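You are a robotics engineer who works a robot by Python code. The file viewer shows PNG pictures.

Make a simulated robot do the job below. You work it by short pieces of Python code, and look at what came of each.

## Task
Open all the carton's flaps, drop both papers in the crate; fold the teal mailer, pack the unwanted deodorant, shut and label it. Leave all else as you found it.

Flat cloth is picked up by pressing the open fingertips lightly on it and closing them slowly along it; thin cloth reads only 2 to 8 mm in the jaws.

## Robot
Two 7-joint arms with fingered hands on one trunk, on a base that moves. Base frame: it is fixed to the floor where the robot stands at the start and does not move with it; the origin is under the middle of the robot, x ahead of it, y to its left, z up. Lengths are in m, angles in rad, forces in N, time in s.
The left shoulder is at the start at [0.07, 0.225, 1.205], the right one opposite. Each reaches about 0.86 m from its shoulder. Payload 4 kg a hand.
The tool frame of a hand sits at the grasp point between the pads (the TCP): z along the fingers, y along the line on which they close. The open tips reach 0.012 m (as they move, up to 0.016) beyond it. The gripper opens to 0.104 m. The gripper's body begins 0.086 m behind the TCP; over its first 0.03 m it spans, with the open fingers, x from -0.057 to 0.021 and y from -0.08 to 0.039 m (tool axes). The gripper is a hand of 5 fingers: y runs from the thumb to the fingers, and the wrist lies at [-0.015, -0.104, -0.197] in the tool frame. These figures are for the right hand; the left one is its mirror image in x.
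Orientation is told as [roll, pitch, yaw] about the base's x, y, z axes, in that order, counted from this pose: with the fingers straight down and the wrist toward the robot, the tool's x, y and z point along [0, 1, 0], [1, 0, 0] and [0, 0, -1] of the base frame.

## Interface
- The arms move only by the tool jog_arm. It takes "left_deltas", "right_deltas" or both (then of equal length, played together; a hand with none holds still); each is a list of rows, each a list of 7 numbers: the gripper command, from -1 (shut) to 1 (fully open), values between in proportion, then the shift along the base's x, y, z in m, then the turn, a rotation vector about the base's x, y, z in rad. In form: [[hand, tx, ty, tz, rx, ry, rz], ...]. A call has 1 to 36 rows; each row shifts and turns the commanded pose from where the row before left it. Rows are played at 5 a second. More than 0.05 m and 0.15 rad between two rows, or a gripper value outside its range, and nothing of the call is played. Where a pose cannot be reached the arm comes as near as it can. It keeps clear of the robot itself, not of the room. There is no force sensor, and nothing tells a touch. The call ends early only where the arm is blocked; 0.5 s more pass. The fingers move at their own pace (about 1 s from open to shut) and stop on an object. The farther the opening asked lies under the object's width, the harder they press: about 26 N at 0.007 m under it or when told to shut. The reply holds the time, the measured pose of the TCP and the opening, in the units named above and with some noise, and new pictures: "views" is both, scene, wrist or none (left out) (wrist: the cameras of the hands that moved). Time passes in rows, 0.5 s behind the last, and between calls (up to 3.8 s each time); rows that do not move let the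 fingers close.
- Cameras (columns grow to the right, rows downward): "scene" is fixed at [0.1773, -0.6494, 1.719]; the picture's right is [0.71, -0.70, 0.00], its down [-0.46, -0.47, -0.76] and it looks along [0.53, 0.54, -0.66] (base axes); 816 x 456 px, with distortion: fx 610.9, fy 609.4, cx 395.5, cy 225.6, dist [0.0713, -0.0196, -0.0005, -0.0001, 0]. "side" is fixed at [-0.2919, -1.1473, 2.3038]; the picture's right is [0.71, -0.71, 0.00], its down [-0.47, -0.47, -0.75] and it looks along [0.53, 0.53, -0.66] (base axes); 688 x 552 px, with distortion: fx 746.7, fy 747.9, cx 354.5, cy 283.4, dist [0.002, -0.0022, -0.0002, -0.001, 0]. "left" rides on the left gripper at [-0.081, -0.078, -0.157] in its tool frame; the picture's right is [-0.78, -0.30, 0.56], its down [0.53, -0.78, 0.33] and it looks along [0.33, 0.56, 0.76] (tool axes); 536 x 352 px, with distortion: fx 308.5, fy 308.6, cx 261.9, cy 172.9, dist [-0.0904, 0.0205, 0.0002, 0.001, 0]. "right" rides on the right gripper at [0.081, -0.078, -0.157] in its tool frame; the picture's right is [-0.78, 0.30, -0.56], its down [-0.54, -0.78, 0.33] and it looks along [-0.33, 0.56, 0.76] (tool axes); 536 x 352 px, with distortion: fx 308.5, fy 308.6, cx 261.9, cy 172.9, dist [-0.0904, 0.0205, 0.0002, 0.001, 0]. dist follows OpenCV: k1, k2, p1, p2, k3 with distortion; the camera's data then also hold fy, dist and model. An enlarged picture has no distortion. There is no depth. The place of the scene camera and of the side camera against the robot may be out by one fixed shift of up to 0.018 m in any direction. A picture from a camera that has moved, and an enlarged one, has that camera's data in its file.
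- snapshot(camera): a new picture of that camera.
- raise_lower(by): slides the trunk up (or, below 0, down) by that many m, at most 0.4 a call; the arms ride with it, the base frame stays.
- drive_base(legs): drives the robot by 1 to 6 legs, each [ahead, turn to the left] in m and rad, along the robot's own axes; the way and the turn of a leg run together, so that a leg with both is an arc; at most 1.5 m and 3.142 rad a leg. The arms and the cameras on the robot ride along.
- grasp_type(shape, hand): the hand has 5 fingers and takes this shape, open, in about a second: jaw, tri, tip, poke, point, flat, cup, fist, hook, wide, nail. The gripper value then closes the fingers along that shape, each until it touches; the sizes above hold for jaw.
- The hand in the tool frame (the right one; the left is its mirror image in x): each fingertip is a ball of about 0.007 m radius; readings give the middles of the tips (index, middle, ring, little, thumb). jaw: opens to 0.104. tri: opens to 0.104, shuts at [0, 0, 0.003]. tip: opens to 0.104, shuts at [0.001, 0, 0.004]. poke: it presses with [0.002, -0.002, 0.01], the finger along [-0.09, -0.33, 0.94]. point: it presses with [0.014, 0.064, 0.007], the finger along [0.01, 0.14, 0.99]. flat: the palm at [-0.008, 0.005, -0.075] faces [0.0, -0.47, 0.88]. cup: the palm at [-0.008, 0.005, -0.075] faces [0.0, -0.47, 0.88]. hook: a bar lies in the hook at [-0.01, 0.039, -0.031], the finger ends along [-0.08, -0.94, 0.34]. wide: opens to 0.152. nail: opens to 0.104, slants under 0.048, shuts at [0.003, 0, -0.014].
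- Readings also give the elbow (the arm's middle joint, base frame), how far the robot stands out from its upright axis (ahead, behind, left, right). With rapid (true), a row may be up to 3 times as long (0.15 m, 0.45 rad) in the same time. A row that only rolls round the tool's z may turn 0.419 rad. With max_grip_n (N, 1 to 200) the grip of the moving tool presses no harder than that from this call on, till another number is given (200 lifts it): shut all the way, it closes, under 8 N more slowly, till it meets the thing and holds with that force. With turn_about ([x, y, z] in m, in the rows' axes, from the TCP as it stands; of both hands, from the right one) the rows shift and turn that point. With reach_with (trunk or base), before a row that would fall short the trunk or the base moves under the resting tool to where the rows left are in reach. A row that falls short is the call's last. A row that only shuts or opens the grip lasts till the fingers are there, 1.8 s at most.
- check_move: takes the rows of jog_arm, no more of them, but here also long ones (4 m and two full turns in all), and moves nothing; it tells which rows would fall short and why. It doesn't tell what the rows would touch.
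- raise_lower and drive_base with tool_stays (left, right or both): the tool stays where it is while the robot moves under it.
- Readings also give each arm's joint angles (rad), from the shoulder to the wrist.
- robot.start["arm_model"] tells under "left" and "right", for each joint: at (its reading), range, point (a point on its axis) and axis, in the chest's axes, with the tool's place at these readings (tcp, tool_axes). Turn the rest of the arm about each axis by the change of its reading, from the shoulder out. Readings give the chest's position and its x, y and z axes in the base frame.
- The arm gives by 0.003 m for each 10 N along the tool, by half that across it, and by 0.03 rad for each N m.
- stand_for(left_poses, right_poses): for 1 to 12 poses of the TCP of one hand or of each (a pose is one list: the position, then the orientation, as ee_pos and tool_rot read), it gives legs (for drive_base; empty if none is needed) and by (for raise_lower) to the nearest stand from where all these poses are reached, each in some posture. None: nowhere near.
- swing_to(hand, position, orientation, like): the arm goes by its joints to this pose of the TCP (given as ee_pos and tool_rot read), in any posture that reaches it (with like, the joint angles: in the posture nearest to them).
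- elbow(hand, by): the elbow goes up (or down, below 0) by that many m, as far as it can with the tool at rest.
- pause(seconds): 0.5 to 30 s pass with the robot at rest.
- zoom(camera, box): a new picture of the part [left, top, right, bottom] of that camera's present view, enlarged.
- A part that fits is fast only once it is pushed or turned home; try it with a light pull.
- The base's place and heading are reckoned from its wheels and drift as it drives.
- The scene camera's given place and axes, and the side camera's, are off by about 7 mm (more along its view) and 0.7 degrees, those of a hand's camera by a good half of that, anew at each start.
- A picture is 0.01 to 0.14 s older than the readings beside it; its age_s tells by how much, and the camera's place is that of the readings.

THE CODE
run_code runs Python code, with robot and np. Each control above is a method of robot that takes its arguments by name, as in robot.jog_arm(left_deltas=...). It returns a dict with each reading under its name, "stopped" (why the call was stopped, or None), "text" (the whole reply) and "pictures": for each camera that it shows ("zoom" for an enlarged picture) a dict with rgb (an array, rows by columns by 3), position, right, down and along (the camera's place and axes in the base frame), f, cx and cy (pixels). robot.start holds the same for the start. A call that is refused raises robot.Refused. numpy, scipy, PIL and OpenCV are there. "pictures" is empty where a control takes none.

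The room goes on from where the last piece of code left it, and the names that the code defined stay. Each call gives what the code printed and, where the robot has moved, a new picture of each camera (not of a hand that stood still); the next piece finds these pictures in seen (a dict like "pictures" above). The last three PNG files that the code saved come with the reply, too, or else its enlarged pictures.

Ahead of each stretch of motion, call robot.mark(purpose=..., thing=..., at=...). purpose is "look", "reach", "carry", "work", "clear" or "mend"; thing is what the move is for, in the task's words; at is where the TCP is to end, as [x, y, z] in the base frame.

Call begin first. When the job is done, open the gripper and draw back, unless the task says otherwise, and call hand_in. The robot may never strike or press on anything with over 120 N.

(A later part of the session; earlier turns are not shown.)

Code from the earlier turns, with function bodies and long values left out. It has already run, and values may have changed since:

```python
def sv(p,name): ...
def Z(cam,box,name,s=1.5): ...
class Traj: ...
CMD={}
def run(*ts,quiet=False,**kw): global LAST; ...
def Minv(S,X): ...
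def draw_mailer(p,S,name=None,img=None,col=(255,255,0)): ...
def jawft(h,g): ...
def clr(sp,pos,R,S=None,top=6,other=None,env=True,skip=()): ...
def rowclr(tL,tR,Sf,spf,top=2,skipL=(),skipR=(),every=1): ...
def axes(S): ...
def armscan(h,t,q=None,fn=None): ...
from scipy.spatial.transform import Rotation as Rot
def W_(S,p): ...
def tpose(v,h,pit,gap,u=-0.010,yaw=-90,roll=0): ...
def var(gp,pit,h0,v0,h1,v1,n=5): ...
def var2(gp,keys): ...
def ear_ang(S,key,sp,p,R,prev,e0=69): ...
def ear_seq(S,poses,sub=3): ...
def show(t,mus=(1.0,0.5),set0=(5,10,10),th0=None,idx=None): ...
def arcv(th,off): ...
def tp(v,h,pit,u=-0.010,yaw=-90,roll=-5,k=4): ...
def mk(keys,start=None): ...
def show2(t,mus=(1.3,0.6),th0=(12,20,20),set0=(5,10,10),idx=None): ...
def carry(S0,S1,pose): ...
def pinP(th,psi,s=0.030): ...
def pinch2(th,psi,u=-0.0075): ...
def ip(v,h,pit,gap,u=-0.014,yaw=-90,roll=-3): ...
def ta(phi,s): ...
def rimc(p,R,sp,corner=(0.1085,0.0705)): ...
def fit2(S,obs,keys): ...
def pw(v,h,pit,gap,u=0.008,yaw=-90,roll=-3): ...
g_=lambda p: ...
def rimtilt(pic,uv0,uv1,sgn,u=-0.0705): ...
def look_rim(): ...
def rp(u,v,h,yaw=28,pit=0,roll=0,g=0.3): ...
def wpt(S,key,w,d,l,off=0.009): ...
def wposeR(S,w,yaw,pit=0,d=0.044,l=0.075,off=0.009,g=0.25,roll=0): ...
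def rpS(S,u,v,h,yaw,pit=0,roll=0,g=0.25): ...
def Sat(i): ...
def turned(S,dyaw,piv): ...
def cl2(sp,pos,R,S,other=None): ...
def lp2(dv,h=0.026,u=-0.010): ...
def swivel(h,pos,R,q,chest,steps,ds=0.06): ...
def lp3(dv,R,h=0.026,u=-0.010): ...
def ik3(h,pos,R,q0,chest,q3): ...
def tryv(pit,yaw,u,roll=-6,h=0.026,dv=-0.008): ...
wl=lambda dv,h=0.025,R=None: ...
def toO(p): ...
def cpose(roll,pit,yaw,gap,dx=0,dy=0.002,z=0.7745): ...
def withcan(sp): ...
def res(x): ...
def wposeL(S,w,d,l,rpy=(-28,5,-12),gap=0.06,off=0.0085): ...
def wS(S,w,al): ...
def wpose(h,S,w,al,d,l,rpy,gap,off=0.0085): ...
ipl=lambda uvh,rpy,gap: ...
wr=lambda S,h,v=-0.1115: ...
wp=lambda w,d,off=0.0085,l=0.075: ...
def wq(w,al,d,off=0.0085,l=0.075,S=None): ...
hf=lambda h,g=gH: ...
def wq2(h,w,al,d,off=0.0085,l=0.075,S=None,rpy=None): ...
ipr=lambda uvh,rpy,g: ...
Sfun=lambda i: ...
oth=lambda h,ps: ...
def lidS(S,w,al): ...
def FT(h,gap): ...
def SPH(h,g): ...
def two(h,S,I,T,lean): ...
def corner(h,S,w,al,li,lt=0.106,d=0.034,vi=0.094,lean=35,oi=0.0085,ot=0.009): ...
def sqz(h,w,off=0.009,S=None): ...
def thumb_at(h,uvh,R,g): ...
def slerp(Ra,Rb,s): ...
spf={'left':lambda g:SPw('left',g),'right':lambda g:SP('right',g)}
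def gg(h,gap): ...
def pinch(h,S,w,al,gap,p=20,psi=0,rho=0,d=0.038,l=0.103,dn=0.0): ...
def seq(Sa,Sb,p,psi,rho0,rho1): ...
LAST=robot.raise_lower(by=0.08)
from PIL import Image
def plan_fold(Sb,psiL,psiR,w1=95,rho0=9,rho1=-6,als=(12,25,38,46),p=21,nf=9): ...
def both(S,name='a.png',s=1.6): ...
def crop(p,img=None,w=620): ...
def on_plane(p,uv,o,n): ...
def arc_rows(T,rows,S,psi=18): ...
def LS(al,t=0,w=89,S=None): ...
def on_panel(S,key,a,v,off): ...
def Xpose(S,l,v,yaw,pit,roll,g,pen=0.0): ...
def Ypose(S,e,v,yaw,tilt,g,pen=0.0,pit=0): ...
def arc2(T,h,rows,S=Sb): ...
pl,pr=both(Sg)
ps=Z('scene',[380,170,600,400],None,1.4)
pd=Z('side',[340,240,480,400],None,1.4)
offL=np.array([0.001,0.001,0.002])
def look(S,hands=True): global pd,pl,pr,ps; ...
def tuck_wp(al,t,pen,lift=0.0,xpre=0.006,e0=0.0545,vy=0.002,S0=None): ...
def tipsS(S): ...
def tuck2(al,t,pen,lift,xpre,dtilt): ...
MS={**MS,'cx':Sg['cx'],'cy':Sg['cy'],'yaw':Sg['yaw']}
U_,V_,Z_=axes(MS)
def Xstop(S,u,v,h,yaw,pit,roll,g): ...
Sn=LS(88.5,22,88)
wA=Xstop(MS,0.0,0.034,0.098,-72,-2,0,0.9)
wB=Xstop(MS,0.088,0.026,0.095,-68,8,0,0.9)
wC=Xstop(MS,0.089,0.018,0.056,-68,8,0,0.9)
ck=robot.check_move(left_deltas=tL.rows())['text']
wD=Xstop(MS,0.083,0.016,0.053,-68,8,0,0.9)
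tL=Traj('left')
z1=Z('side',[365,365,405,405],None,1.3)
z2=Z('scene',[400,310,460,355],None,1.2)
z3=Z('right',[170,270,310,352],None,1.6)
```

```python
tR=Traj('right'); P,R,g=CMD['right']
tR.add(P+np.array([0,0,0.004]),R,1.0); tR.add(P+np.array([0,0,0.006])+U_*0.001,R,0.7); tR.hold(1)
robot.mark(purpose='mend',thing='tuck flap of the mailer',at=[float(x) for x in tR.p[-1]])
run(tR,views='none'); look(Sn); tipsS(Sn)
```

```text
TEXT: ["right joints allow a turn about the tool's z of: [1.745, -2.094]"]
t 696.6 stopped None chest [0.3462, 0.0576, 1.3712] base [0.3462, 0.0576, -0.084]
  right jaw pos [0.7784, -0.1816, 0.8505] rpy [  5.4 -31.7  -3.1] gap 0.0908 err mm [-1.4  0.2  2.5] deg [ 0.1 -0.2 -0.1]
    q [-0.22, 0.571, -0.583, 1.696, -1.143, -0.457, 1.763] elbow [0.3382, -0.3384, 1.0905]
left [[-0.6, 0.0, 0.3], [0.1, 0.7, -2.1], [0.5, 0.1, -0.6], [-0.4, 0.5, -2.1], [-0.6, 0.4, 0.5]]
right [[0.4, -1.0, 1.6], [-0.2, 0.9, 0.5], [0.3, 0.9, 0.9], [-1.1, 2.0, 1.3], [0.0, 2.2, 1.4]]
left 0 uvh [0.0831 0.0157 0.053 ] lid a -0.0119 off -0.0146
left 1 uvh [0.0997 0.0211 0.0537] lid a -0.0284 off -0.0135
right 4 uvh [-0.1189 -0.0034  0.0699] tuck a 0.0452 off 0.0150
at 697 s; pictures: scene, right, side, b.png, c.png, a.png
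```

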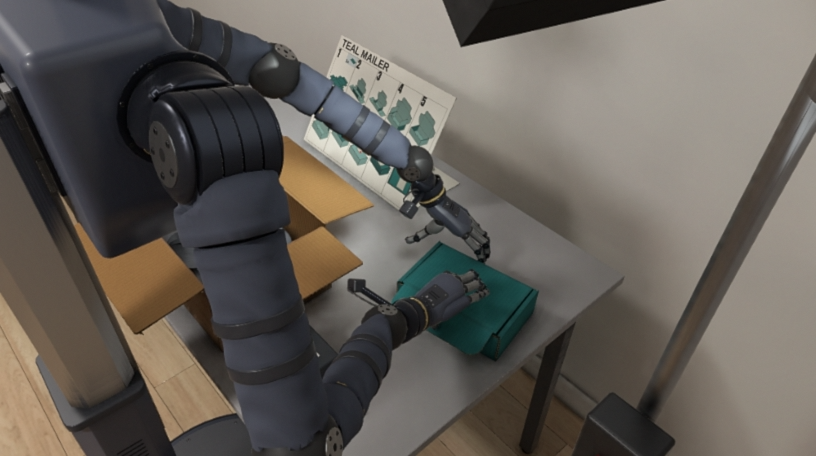

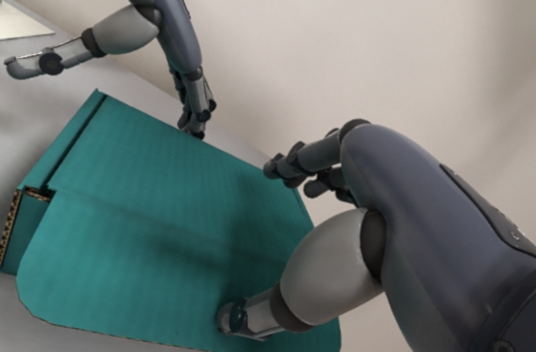

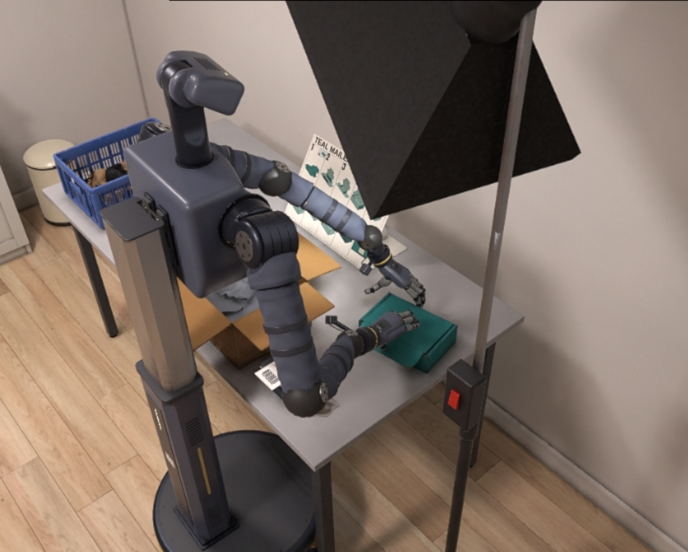

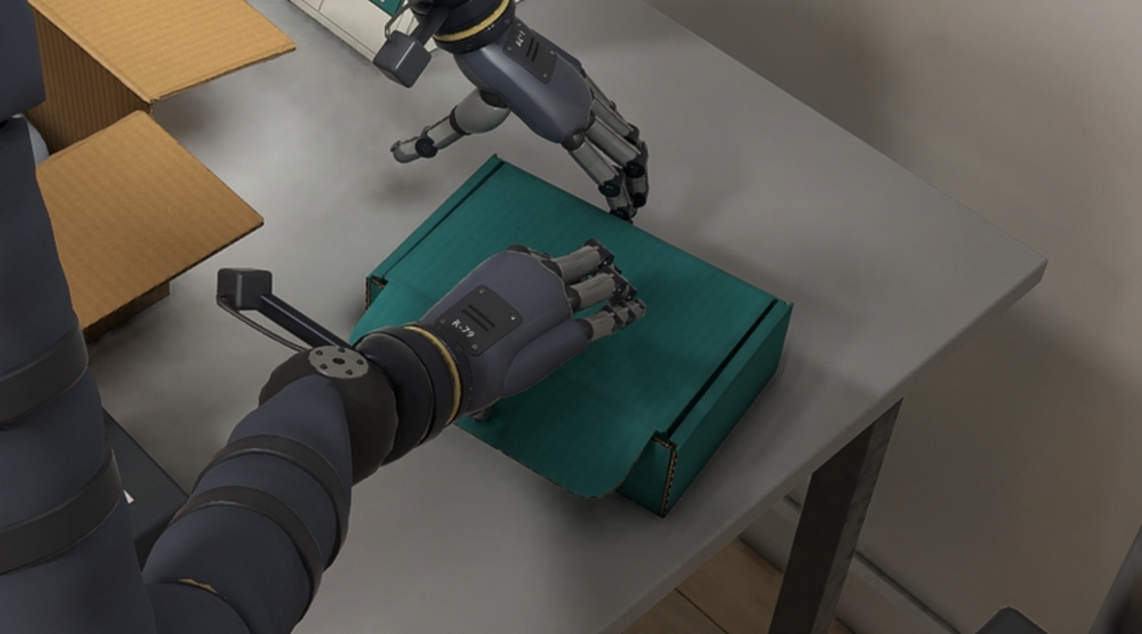

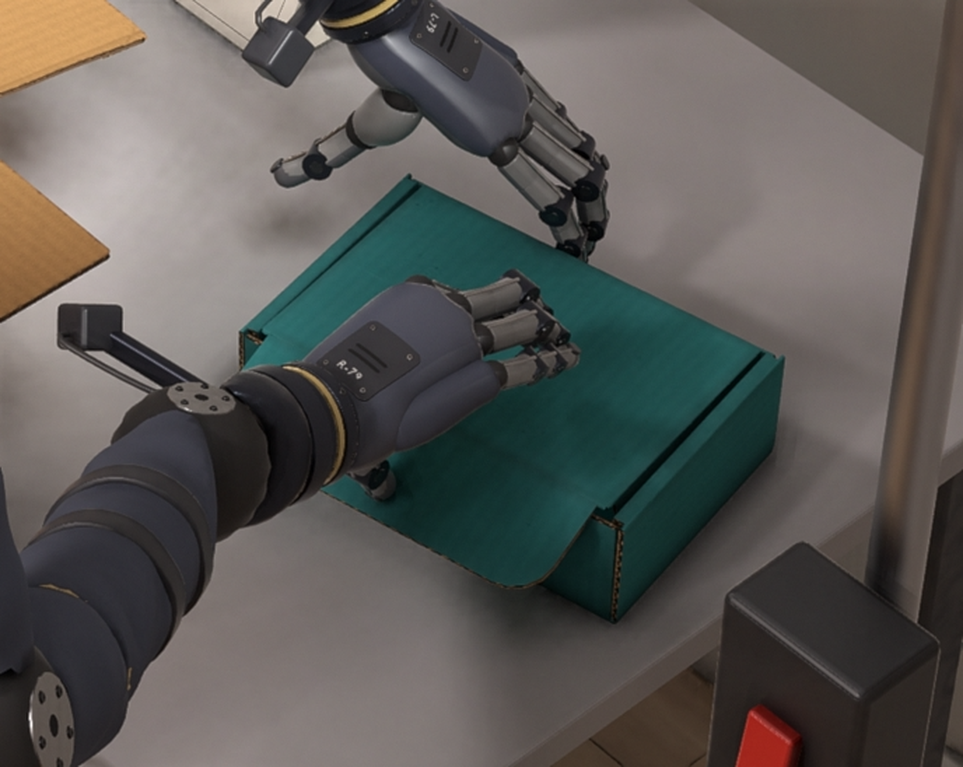

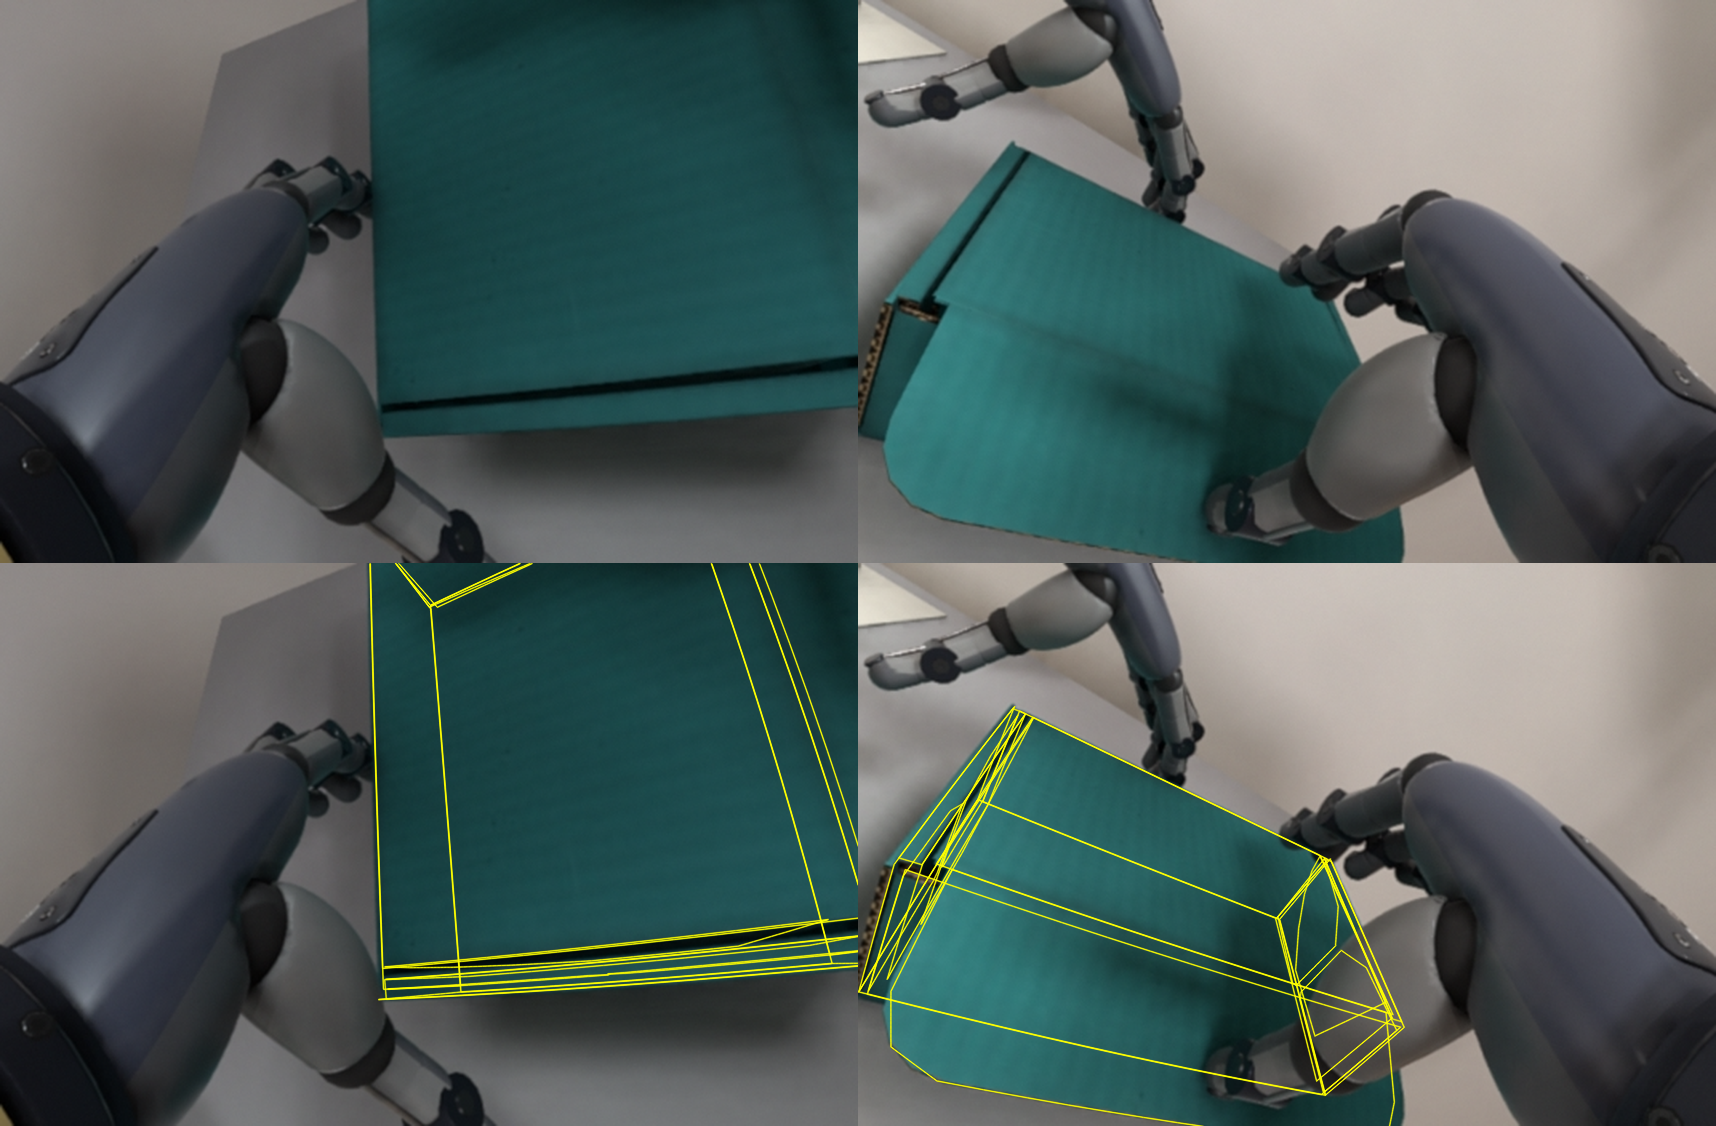

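```python
offL=np.array([0.0,0.0005,0.0018]); offR=np.array([0.0012,-0.0005,-0.0018])
def Xc(u,h,pit=3): 
    w=Xstop(MS,u,0.012,h,-68,pit,0,0.9); return (w[0]+offL+U_*0.0003,w[1],w[2])
tL=Traj('left'); tL.add(*Xc(0.0845,0.066,6)); tL.add(*Xc(0.0815,0.079,4)); tL.add(*Xc(0.0762,0.0785)); tL.add(*Xc(0.0760,0.0715)); tL.add(*Xc(0.0755,0.0690))
print(clr(spf['left'](0.9),*Xc(0.077,0.0745)[:2],LS(59,104),top=6))
RYc=CMD['right'][1].copy(); ftT=np.array(jawft('right',0.7))[4]+np.array([0,0.0015,0.001])
def Yp(al,t,pen,lift,dtilt,e0=0.053,v=0.002,du=0.0):
    S=LS(al,t,88); R=Rot.from_rotvec(V_*np.radians(-dtilt)).as_matrix()@RYc
    e=e0-0.0075*np.radians((al+t-108)-dtilt)
    tip=on_panel(S,'tuck',e,v,0.0105-pen)+np.array([0,0,lift])+U_*du
    return (tip-R@ftT+offR,R,0.7),S
tR=Traj('right'); tR.hold(2); tR.add(*Yp(89,20,-0.004,0,0)[0]); tR.add(*Yp(89,20,-0.002,0,0)[0]); tR.add(*Yp(89,22,0,0,0)[0]); Sl=[LS(89,20,88)]*6
for a,du in(((89,32,0.0005,0,0),0.0005),((88.5,43,0.001,0,0),0.001),((88,53,0.001,0,0),0.002),((86.5,62,0.0015,0,1),0.003)):
    y,S=Yp(*a,du=du); tR.add(*y); Sl.append(S)
tL.hold(len(tR)-len(tL))
ck=robot.check_move(left_deltas=tL.rows(),right_deltas=tR.rows())['text']; print(ck[:100])
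rowclr(None,tR,lambda i:Sl[i],spf,top=3,every=3)
if ck.startswith('every'):
    robot.mark(purpose='work',thing='fold the tuck flap of the mailer',at=[float(x) for x in tR.p[-1]])
    run(tL,tR,views='none'); look(Sl[-1]); tipsS(Sl[-1])
```

```text
2.1 B idx3- | 2.1 lid idx3- | 5.8 B idxN- | 5.8 lid idxN- | 12.5 lid idx2- | 14.4 B idx2-
every row is in reach
left fingertips at the last pose, as now bent (base frame): [[0.926, -0.131, 0
0  || R 4.7 tuck th3- | 5.2 tuck thN- | 23.0 tuck th2-
3  || R 4.6 tuck th3- | 5.1 tuck thN- | 22.9 tuck th2-
6  || R 0.1 tuck th3- | 2.3 tuck thN- | 18.0 tuck th2-
9  || R -2.4 tuck th3- | 3.7 tuck thN- | 10.6 lid mid3-
TEXT: ["left joints allow a turn about the tool's z of: [0.0, 0.0]", "right joints allow a turn about the tool's z of: [1.571, -2.094]"]
t 698.9 stopped None chest [0.344, 0.0581, 1.3716] base [0.3461, 0.0576, -0.084]
  left wide pos [0.8908, -0.0625, 0.8154] rpy [  0.4   2.4 -58.6] gap 0.1449 err mm [-0.1 -1.9 -0.6] deg [-0.3 -0.7 -0.1]
    q [1.03, 0.016, -1.911, 0.826, 1.281, -0.367, 0.091] elbow [0.7127, 0.2379, 1.197]
  right jaw pos [0.7916, -0.172, 0.8222] rpy [  5.8 -32.1  -3.1] gap 0.0913 err mm [-5.4  1.7  2.2] deg [0.2 0.4 0.1]
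    q [-0.175, 0.48, -0.572, 1.546, -1.332, -0.396, 1.909] elbow [0.3478, -0.3121, 1.0765]
left [[0.2, 0.5, -1.5], [0.1, 0.7, -2.1], [0.5, 0.1, -0.6], [-0.4, 0.5, -2.1], [1.4, 0.1, 0.4]]
right [[-0.8, -2.5, 2.8], [-0.5, 0.4, -0.2], [0.3, 0.9, 0.9], [-1.1, 2.0, 1.3], [-0.4, -2.9, 0.7]]
left 0 uvh [0.0758 0.0102 0.0724] lid a -0.0039 off 0.0047
left 1 uvh [0.0913 0.016  0.0714] lid a -0.0195 off 0.0047
right 4 uvh [-0.1087  0.0044  0.0391] tuck a 0.0517 off 0.0124
at 699 s; pictures: scene, right, left, side, b.png, c.png, a.png
```

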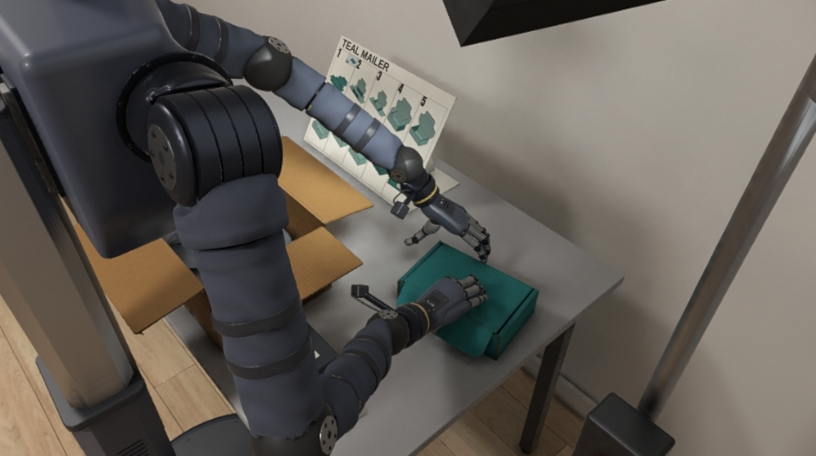

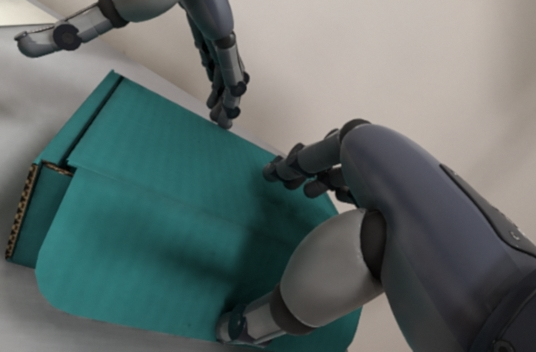

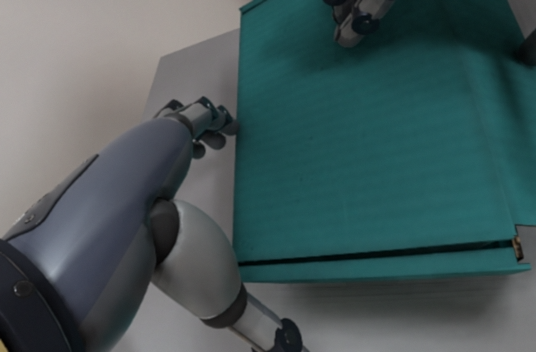

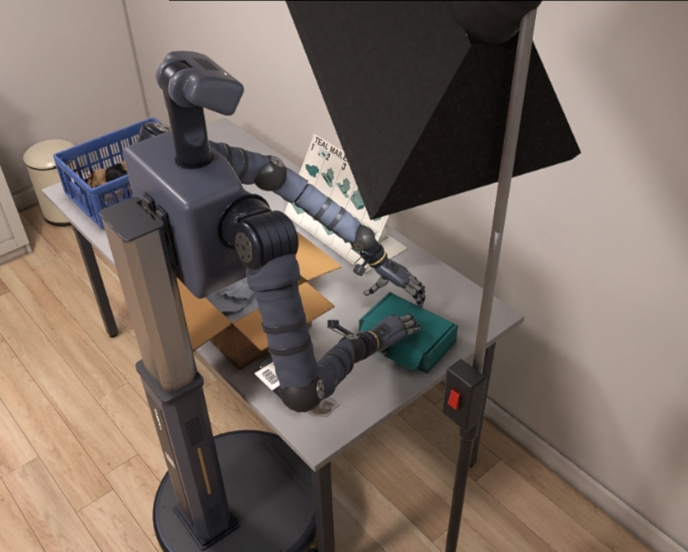

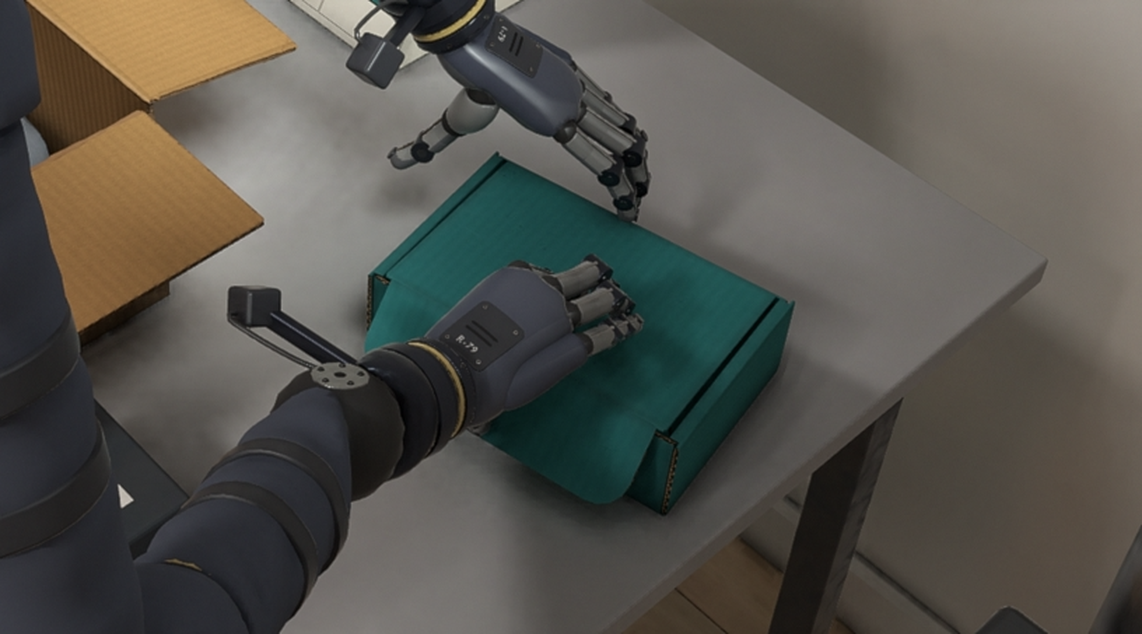

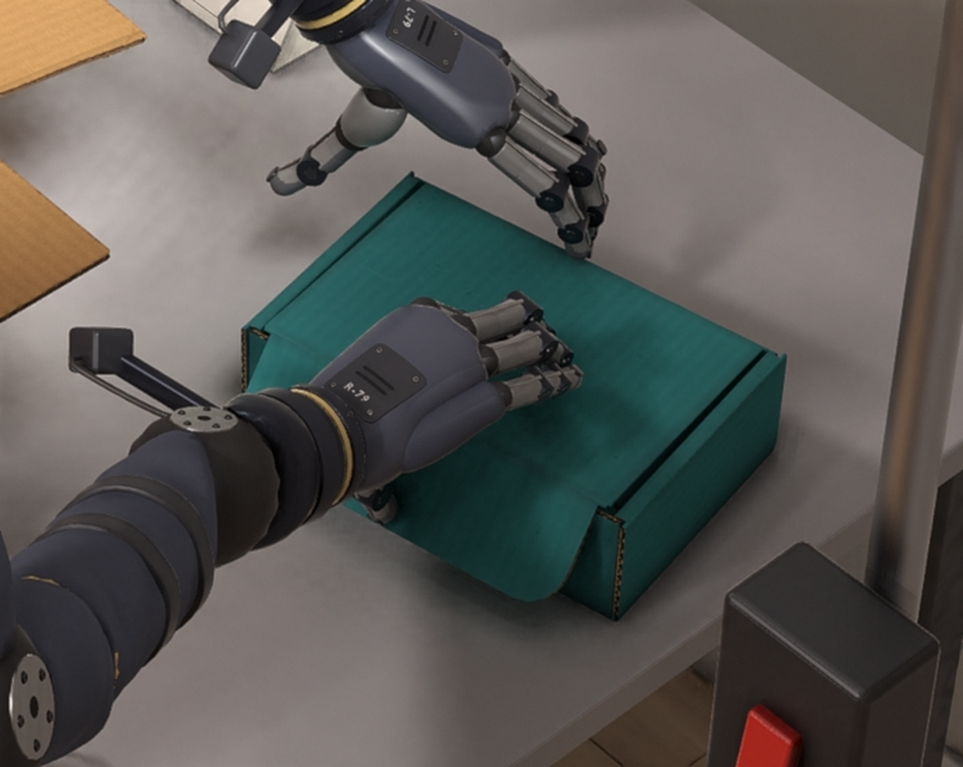

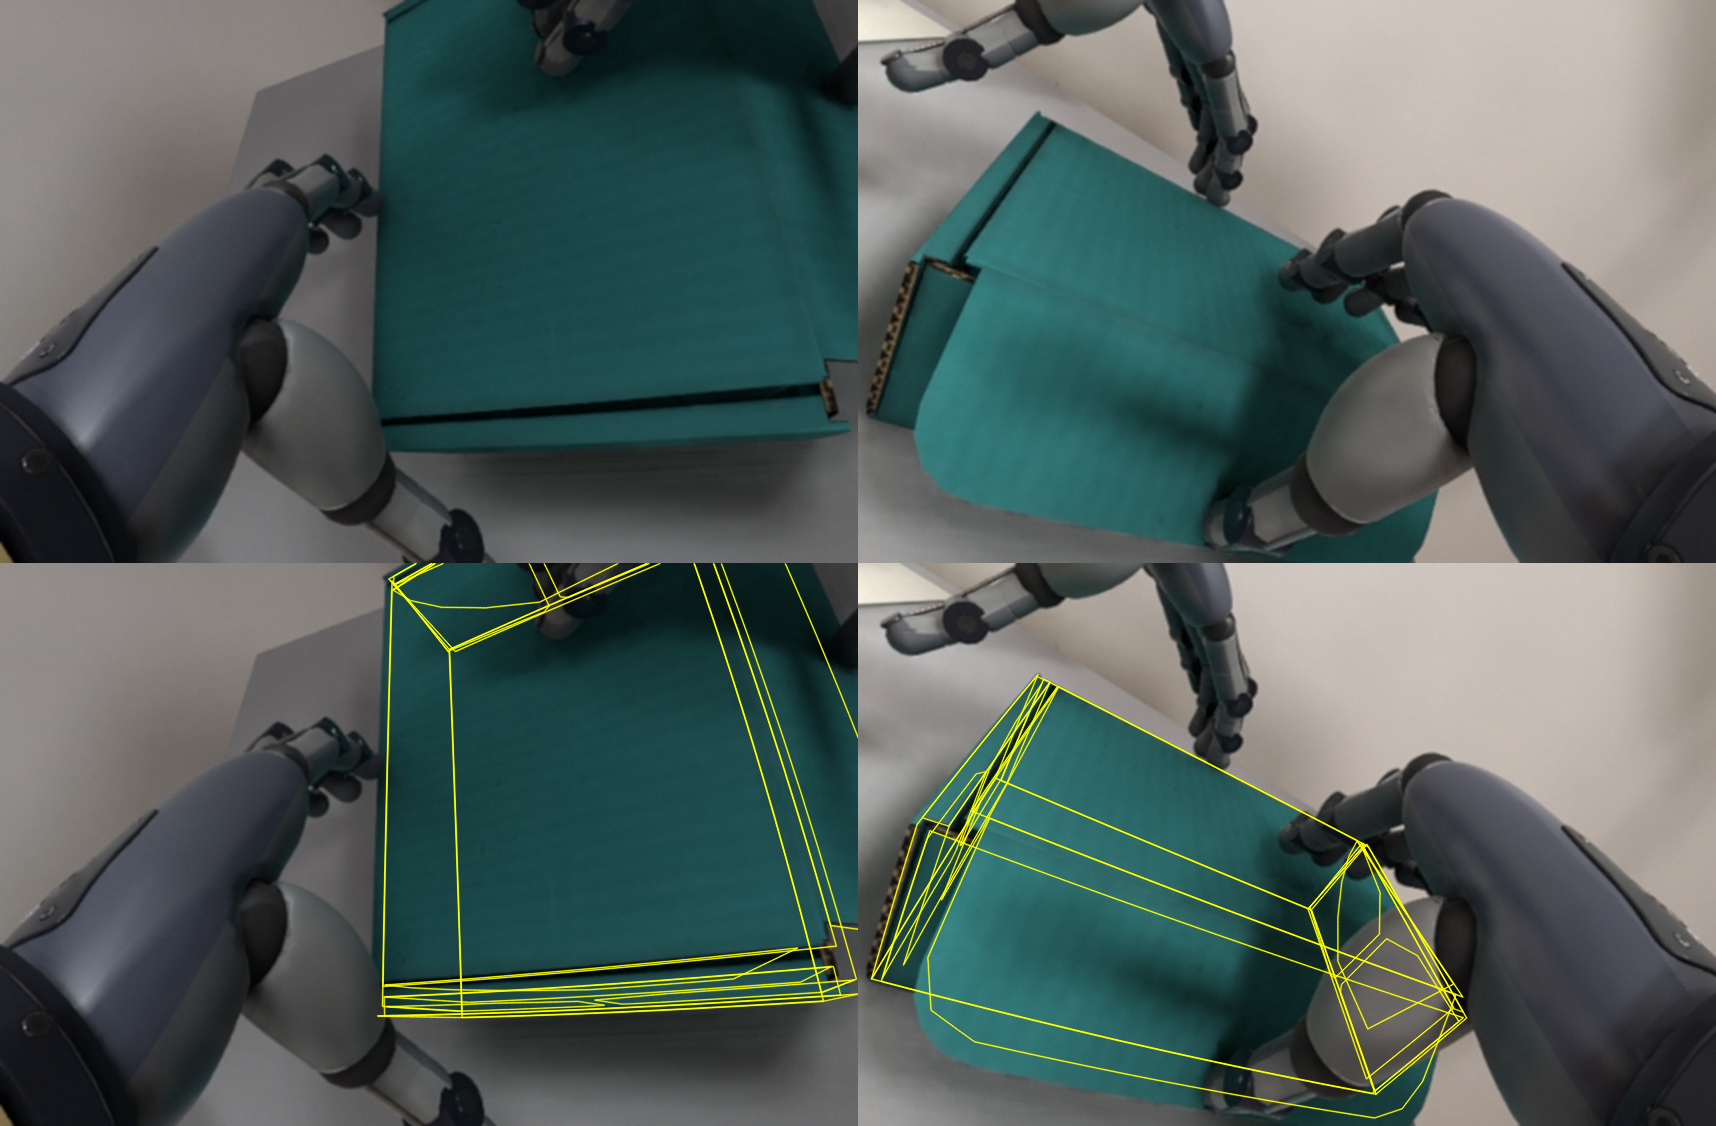

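```python
obs=[(ps,(371,276),'F',0.068,-0.1125),(ps,(675,445),'F',0.068,0.1125),(ps,(665,514),'R',0,-0.074),(ps,(795,302),'R',0.068,0.074),(ps,(781,366),'R',0,0.074),(ps,(497,152),'L',0.068,-0.074),
     (pd,(244,330),'F',0.068,-0.1125),(pd,(621,523),'F',0.068,0.1125),(pd,(617,619),'R',0,-0.074),(pd,(786,356),'R',0.068,0.074),(pd,(777,447),'R',0,0.074),(pd,(412,172),'L',0.068,-0.074),
     (ps,(663,432),'lid',0.143,-0.105),(pd,(606,509),'lid',0.143,-0.105),(pr,(967-858,262),'lid',0.143,0.105),(pr,(1038-858,112),'L',0.068,-0.074),(pr,(872-858,413),'L',0,0.074),(pl,(825,378),'lid',0.143,0.105),(pl,(385,14),'R',0.068,0.074),
     (ps,(594,501),'tuck',0.062,-0.08),(pd,(527,601),'tuck',0.062,-0.08),(pr,(958-858,497),'tuck',0.062,0.08)]
Sg=fit2({**LS(88,50,88)},obs,['cx','cy','yaw','lid','F','tuck']); tipsS(Sg)
Image.fromarray(draw_mailer(pd,Sg)).save('b.png'); Image.fromarray(draw_mailer(pr,Sg)).save('c.png')
```

```text
{'cx': 0.8563, 'cy': -0.1561, 'yaw': 9.4817, 'lid': 87.2578, 'F': 89.3585, 'tuck': 54.5373} [ 4.  2. -1. -0.  0. -0. -3. -1. -6.  3. -1.  1.  6.  2. -2.  1.  0.  0. -4. -2. -5.  0. -2.  1.  3.  1.  4.  2. -0.  2.  1. -1.  3. -1. -0.  7.  1.  2. -3.  1. -5.  1. 11. -3.]
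left 0 uvh [0.074  0.0106 0.0724] lid a -0.0024 off 0.0045
left 1 uvh [0.0896 0.0164 0.0714] lid a -0.0179 off 0.0037
right 4 uvh [-0.1104  0.0047  0.0391] tuck a 0.0478 off 0.0134
at 699 s; pictures: b.png, c.png
```

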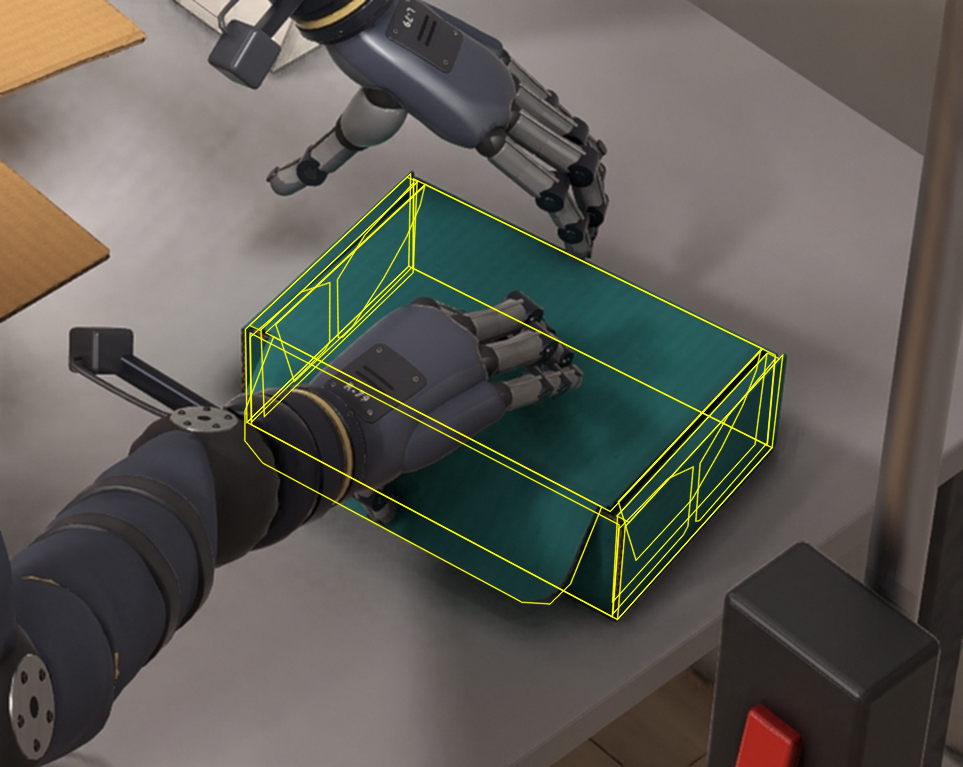

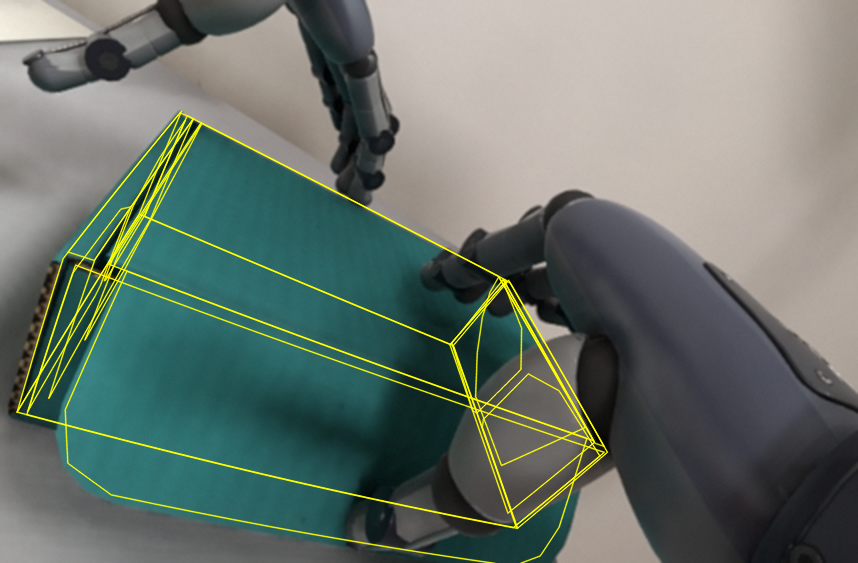

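```python
MS={**MS,'cx':Sg['cx'],'cy':Sg['cy'],'yaw':Sg['yaw']}; U_,V_,Z_=axes(MS)
PYc=CMD['right'][0].copy(); RYc=CMD['right'][1].copy(); ftT=np.array(LAST['right_fingertips'])[4]
al0,t0,e0=89.3,54.5,0.048
def Yd(al,t,du,lift,dtilt):
    S=LS(al,t,88); R=Rot.from_rotvec(V_*np.radians(-dtilt)).as_matrix()@RYc
    e=e0-0.0075*np.radians((al+t-al0-t0)-dtilt)
    tip=PYc+RYc@ftT+on_panel(S,'tuck',e,0,0.013)-on_panel(LS(al0,t0,88),'tuck',e0,0,0.013)+np.array([0,0,lift])+U_*du
    return (tip-R@ftT,R,0.7),S
tL=Traj('left'); tL.add(CMD['left'][0]+np.array([0,0,-0.003])+U_*0.0005,CMD['left'][1],0.9)
tR=Traj('right'); Sl=[LS(al0,t0,88)]
for a in((89,57,0,0,0.5),(88,65,0.001,0,2),(86,73,0.002,0.0005,4),(83,79,0.003,0.001,5),(80,84,0.003,0.0015,6)):
    y,S=Yd(*a); tR.add(*y); Sl.append(S)
print(np.round([Minv(MS,p+R@ftT) for p,R in zip(tR.p,tR.R)],4).tolist())
run(tL,tR,views='none'); look(Sl[-1]); tipsS(Sl[-1])
```

```text
[[-0.1052, 0.0021, 0.0366], [-0.1038, 0.0021, 0.0361], [-0.0982, 0.0021, 0.0349], [-0.0928, 0.0021, 0.0376], [-0.089, 0.0021, 0.0444], [-0.0864, 0.0021, 0.0515]]
TEXT: ["left joints allow a turn about the tool's z of: [0.0, 0.0]", "right joints allow a turn about the tool's z of: [1.571, -2.269]"]
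t 700.4 stopped None chest [0.3438, 0.0583, 1.3716] base [0.3462, 0.0576, -0.084]
  left wide pos [0.894, -0.0621, 0.8152] rpy [  0.5   1.8 -57.9] gap 0.1444 err mm [ 2.6 -1.6  2.2] deg [-0.8 -1.   0.6]
    q [1.025, 0.014, -1.906, 0.812, 1.285, -0.354, 0.087] elbow [0.7116, 0.2396, 1.1969]
  right jaw pos [0.807, -0.1701, 0.84] rpy [  7.2 -37.6  -4. ] gap 0.0902 err mm [-4.9  1.1  0.7] deg [0.  0.8 0. ]
    q [-0.155, 0.476, -0.583, 1.531, -1.555, -0.431, 2.133] elbow [0.3537, -0.3121, 1.0743]
left [[0.2, 0.5, -1.5], [0.1, 0.7, -2.1], [0.5, 0.1, -0.6], [-0.4, 0.5, -2.1], [1.4, 0.1, 0.4]]
right [[0.8, -2.5, 2.6], [-0.5, 0.4, -0.2], [0.3, 0.9, 0.9], [-1.1, 2.0, 1.3], [-0.8, -0.7, 1.0]]
left 0 uvh [0.0781 0.0108 0.073 ] lid a -0.0055 off 0.0061
left 1 uvh [0.0936 0.0168 0.072 ] lid a -0.0209 off 0.0078
right 4 uvh [-0.0898  0.0032  0.0538] tuck a 0.0431 off 0.0091
at 700 s; pictures: scene, right, left, side, b.png, c.png, a.png
```

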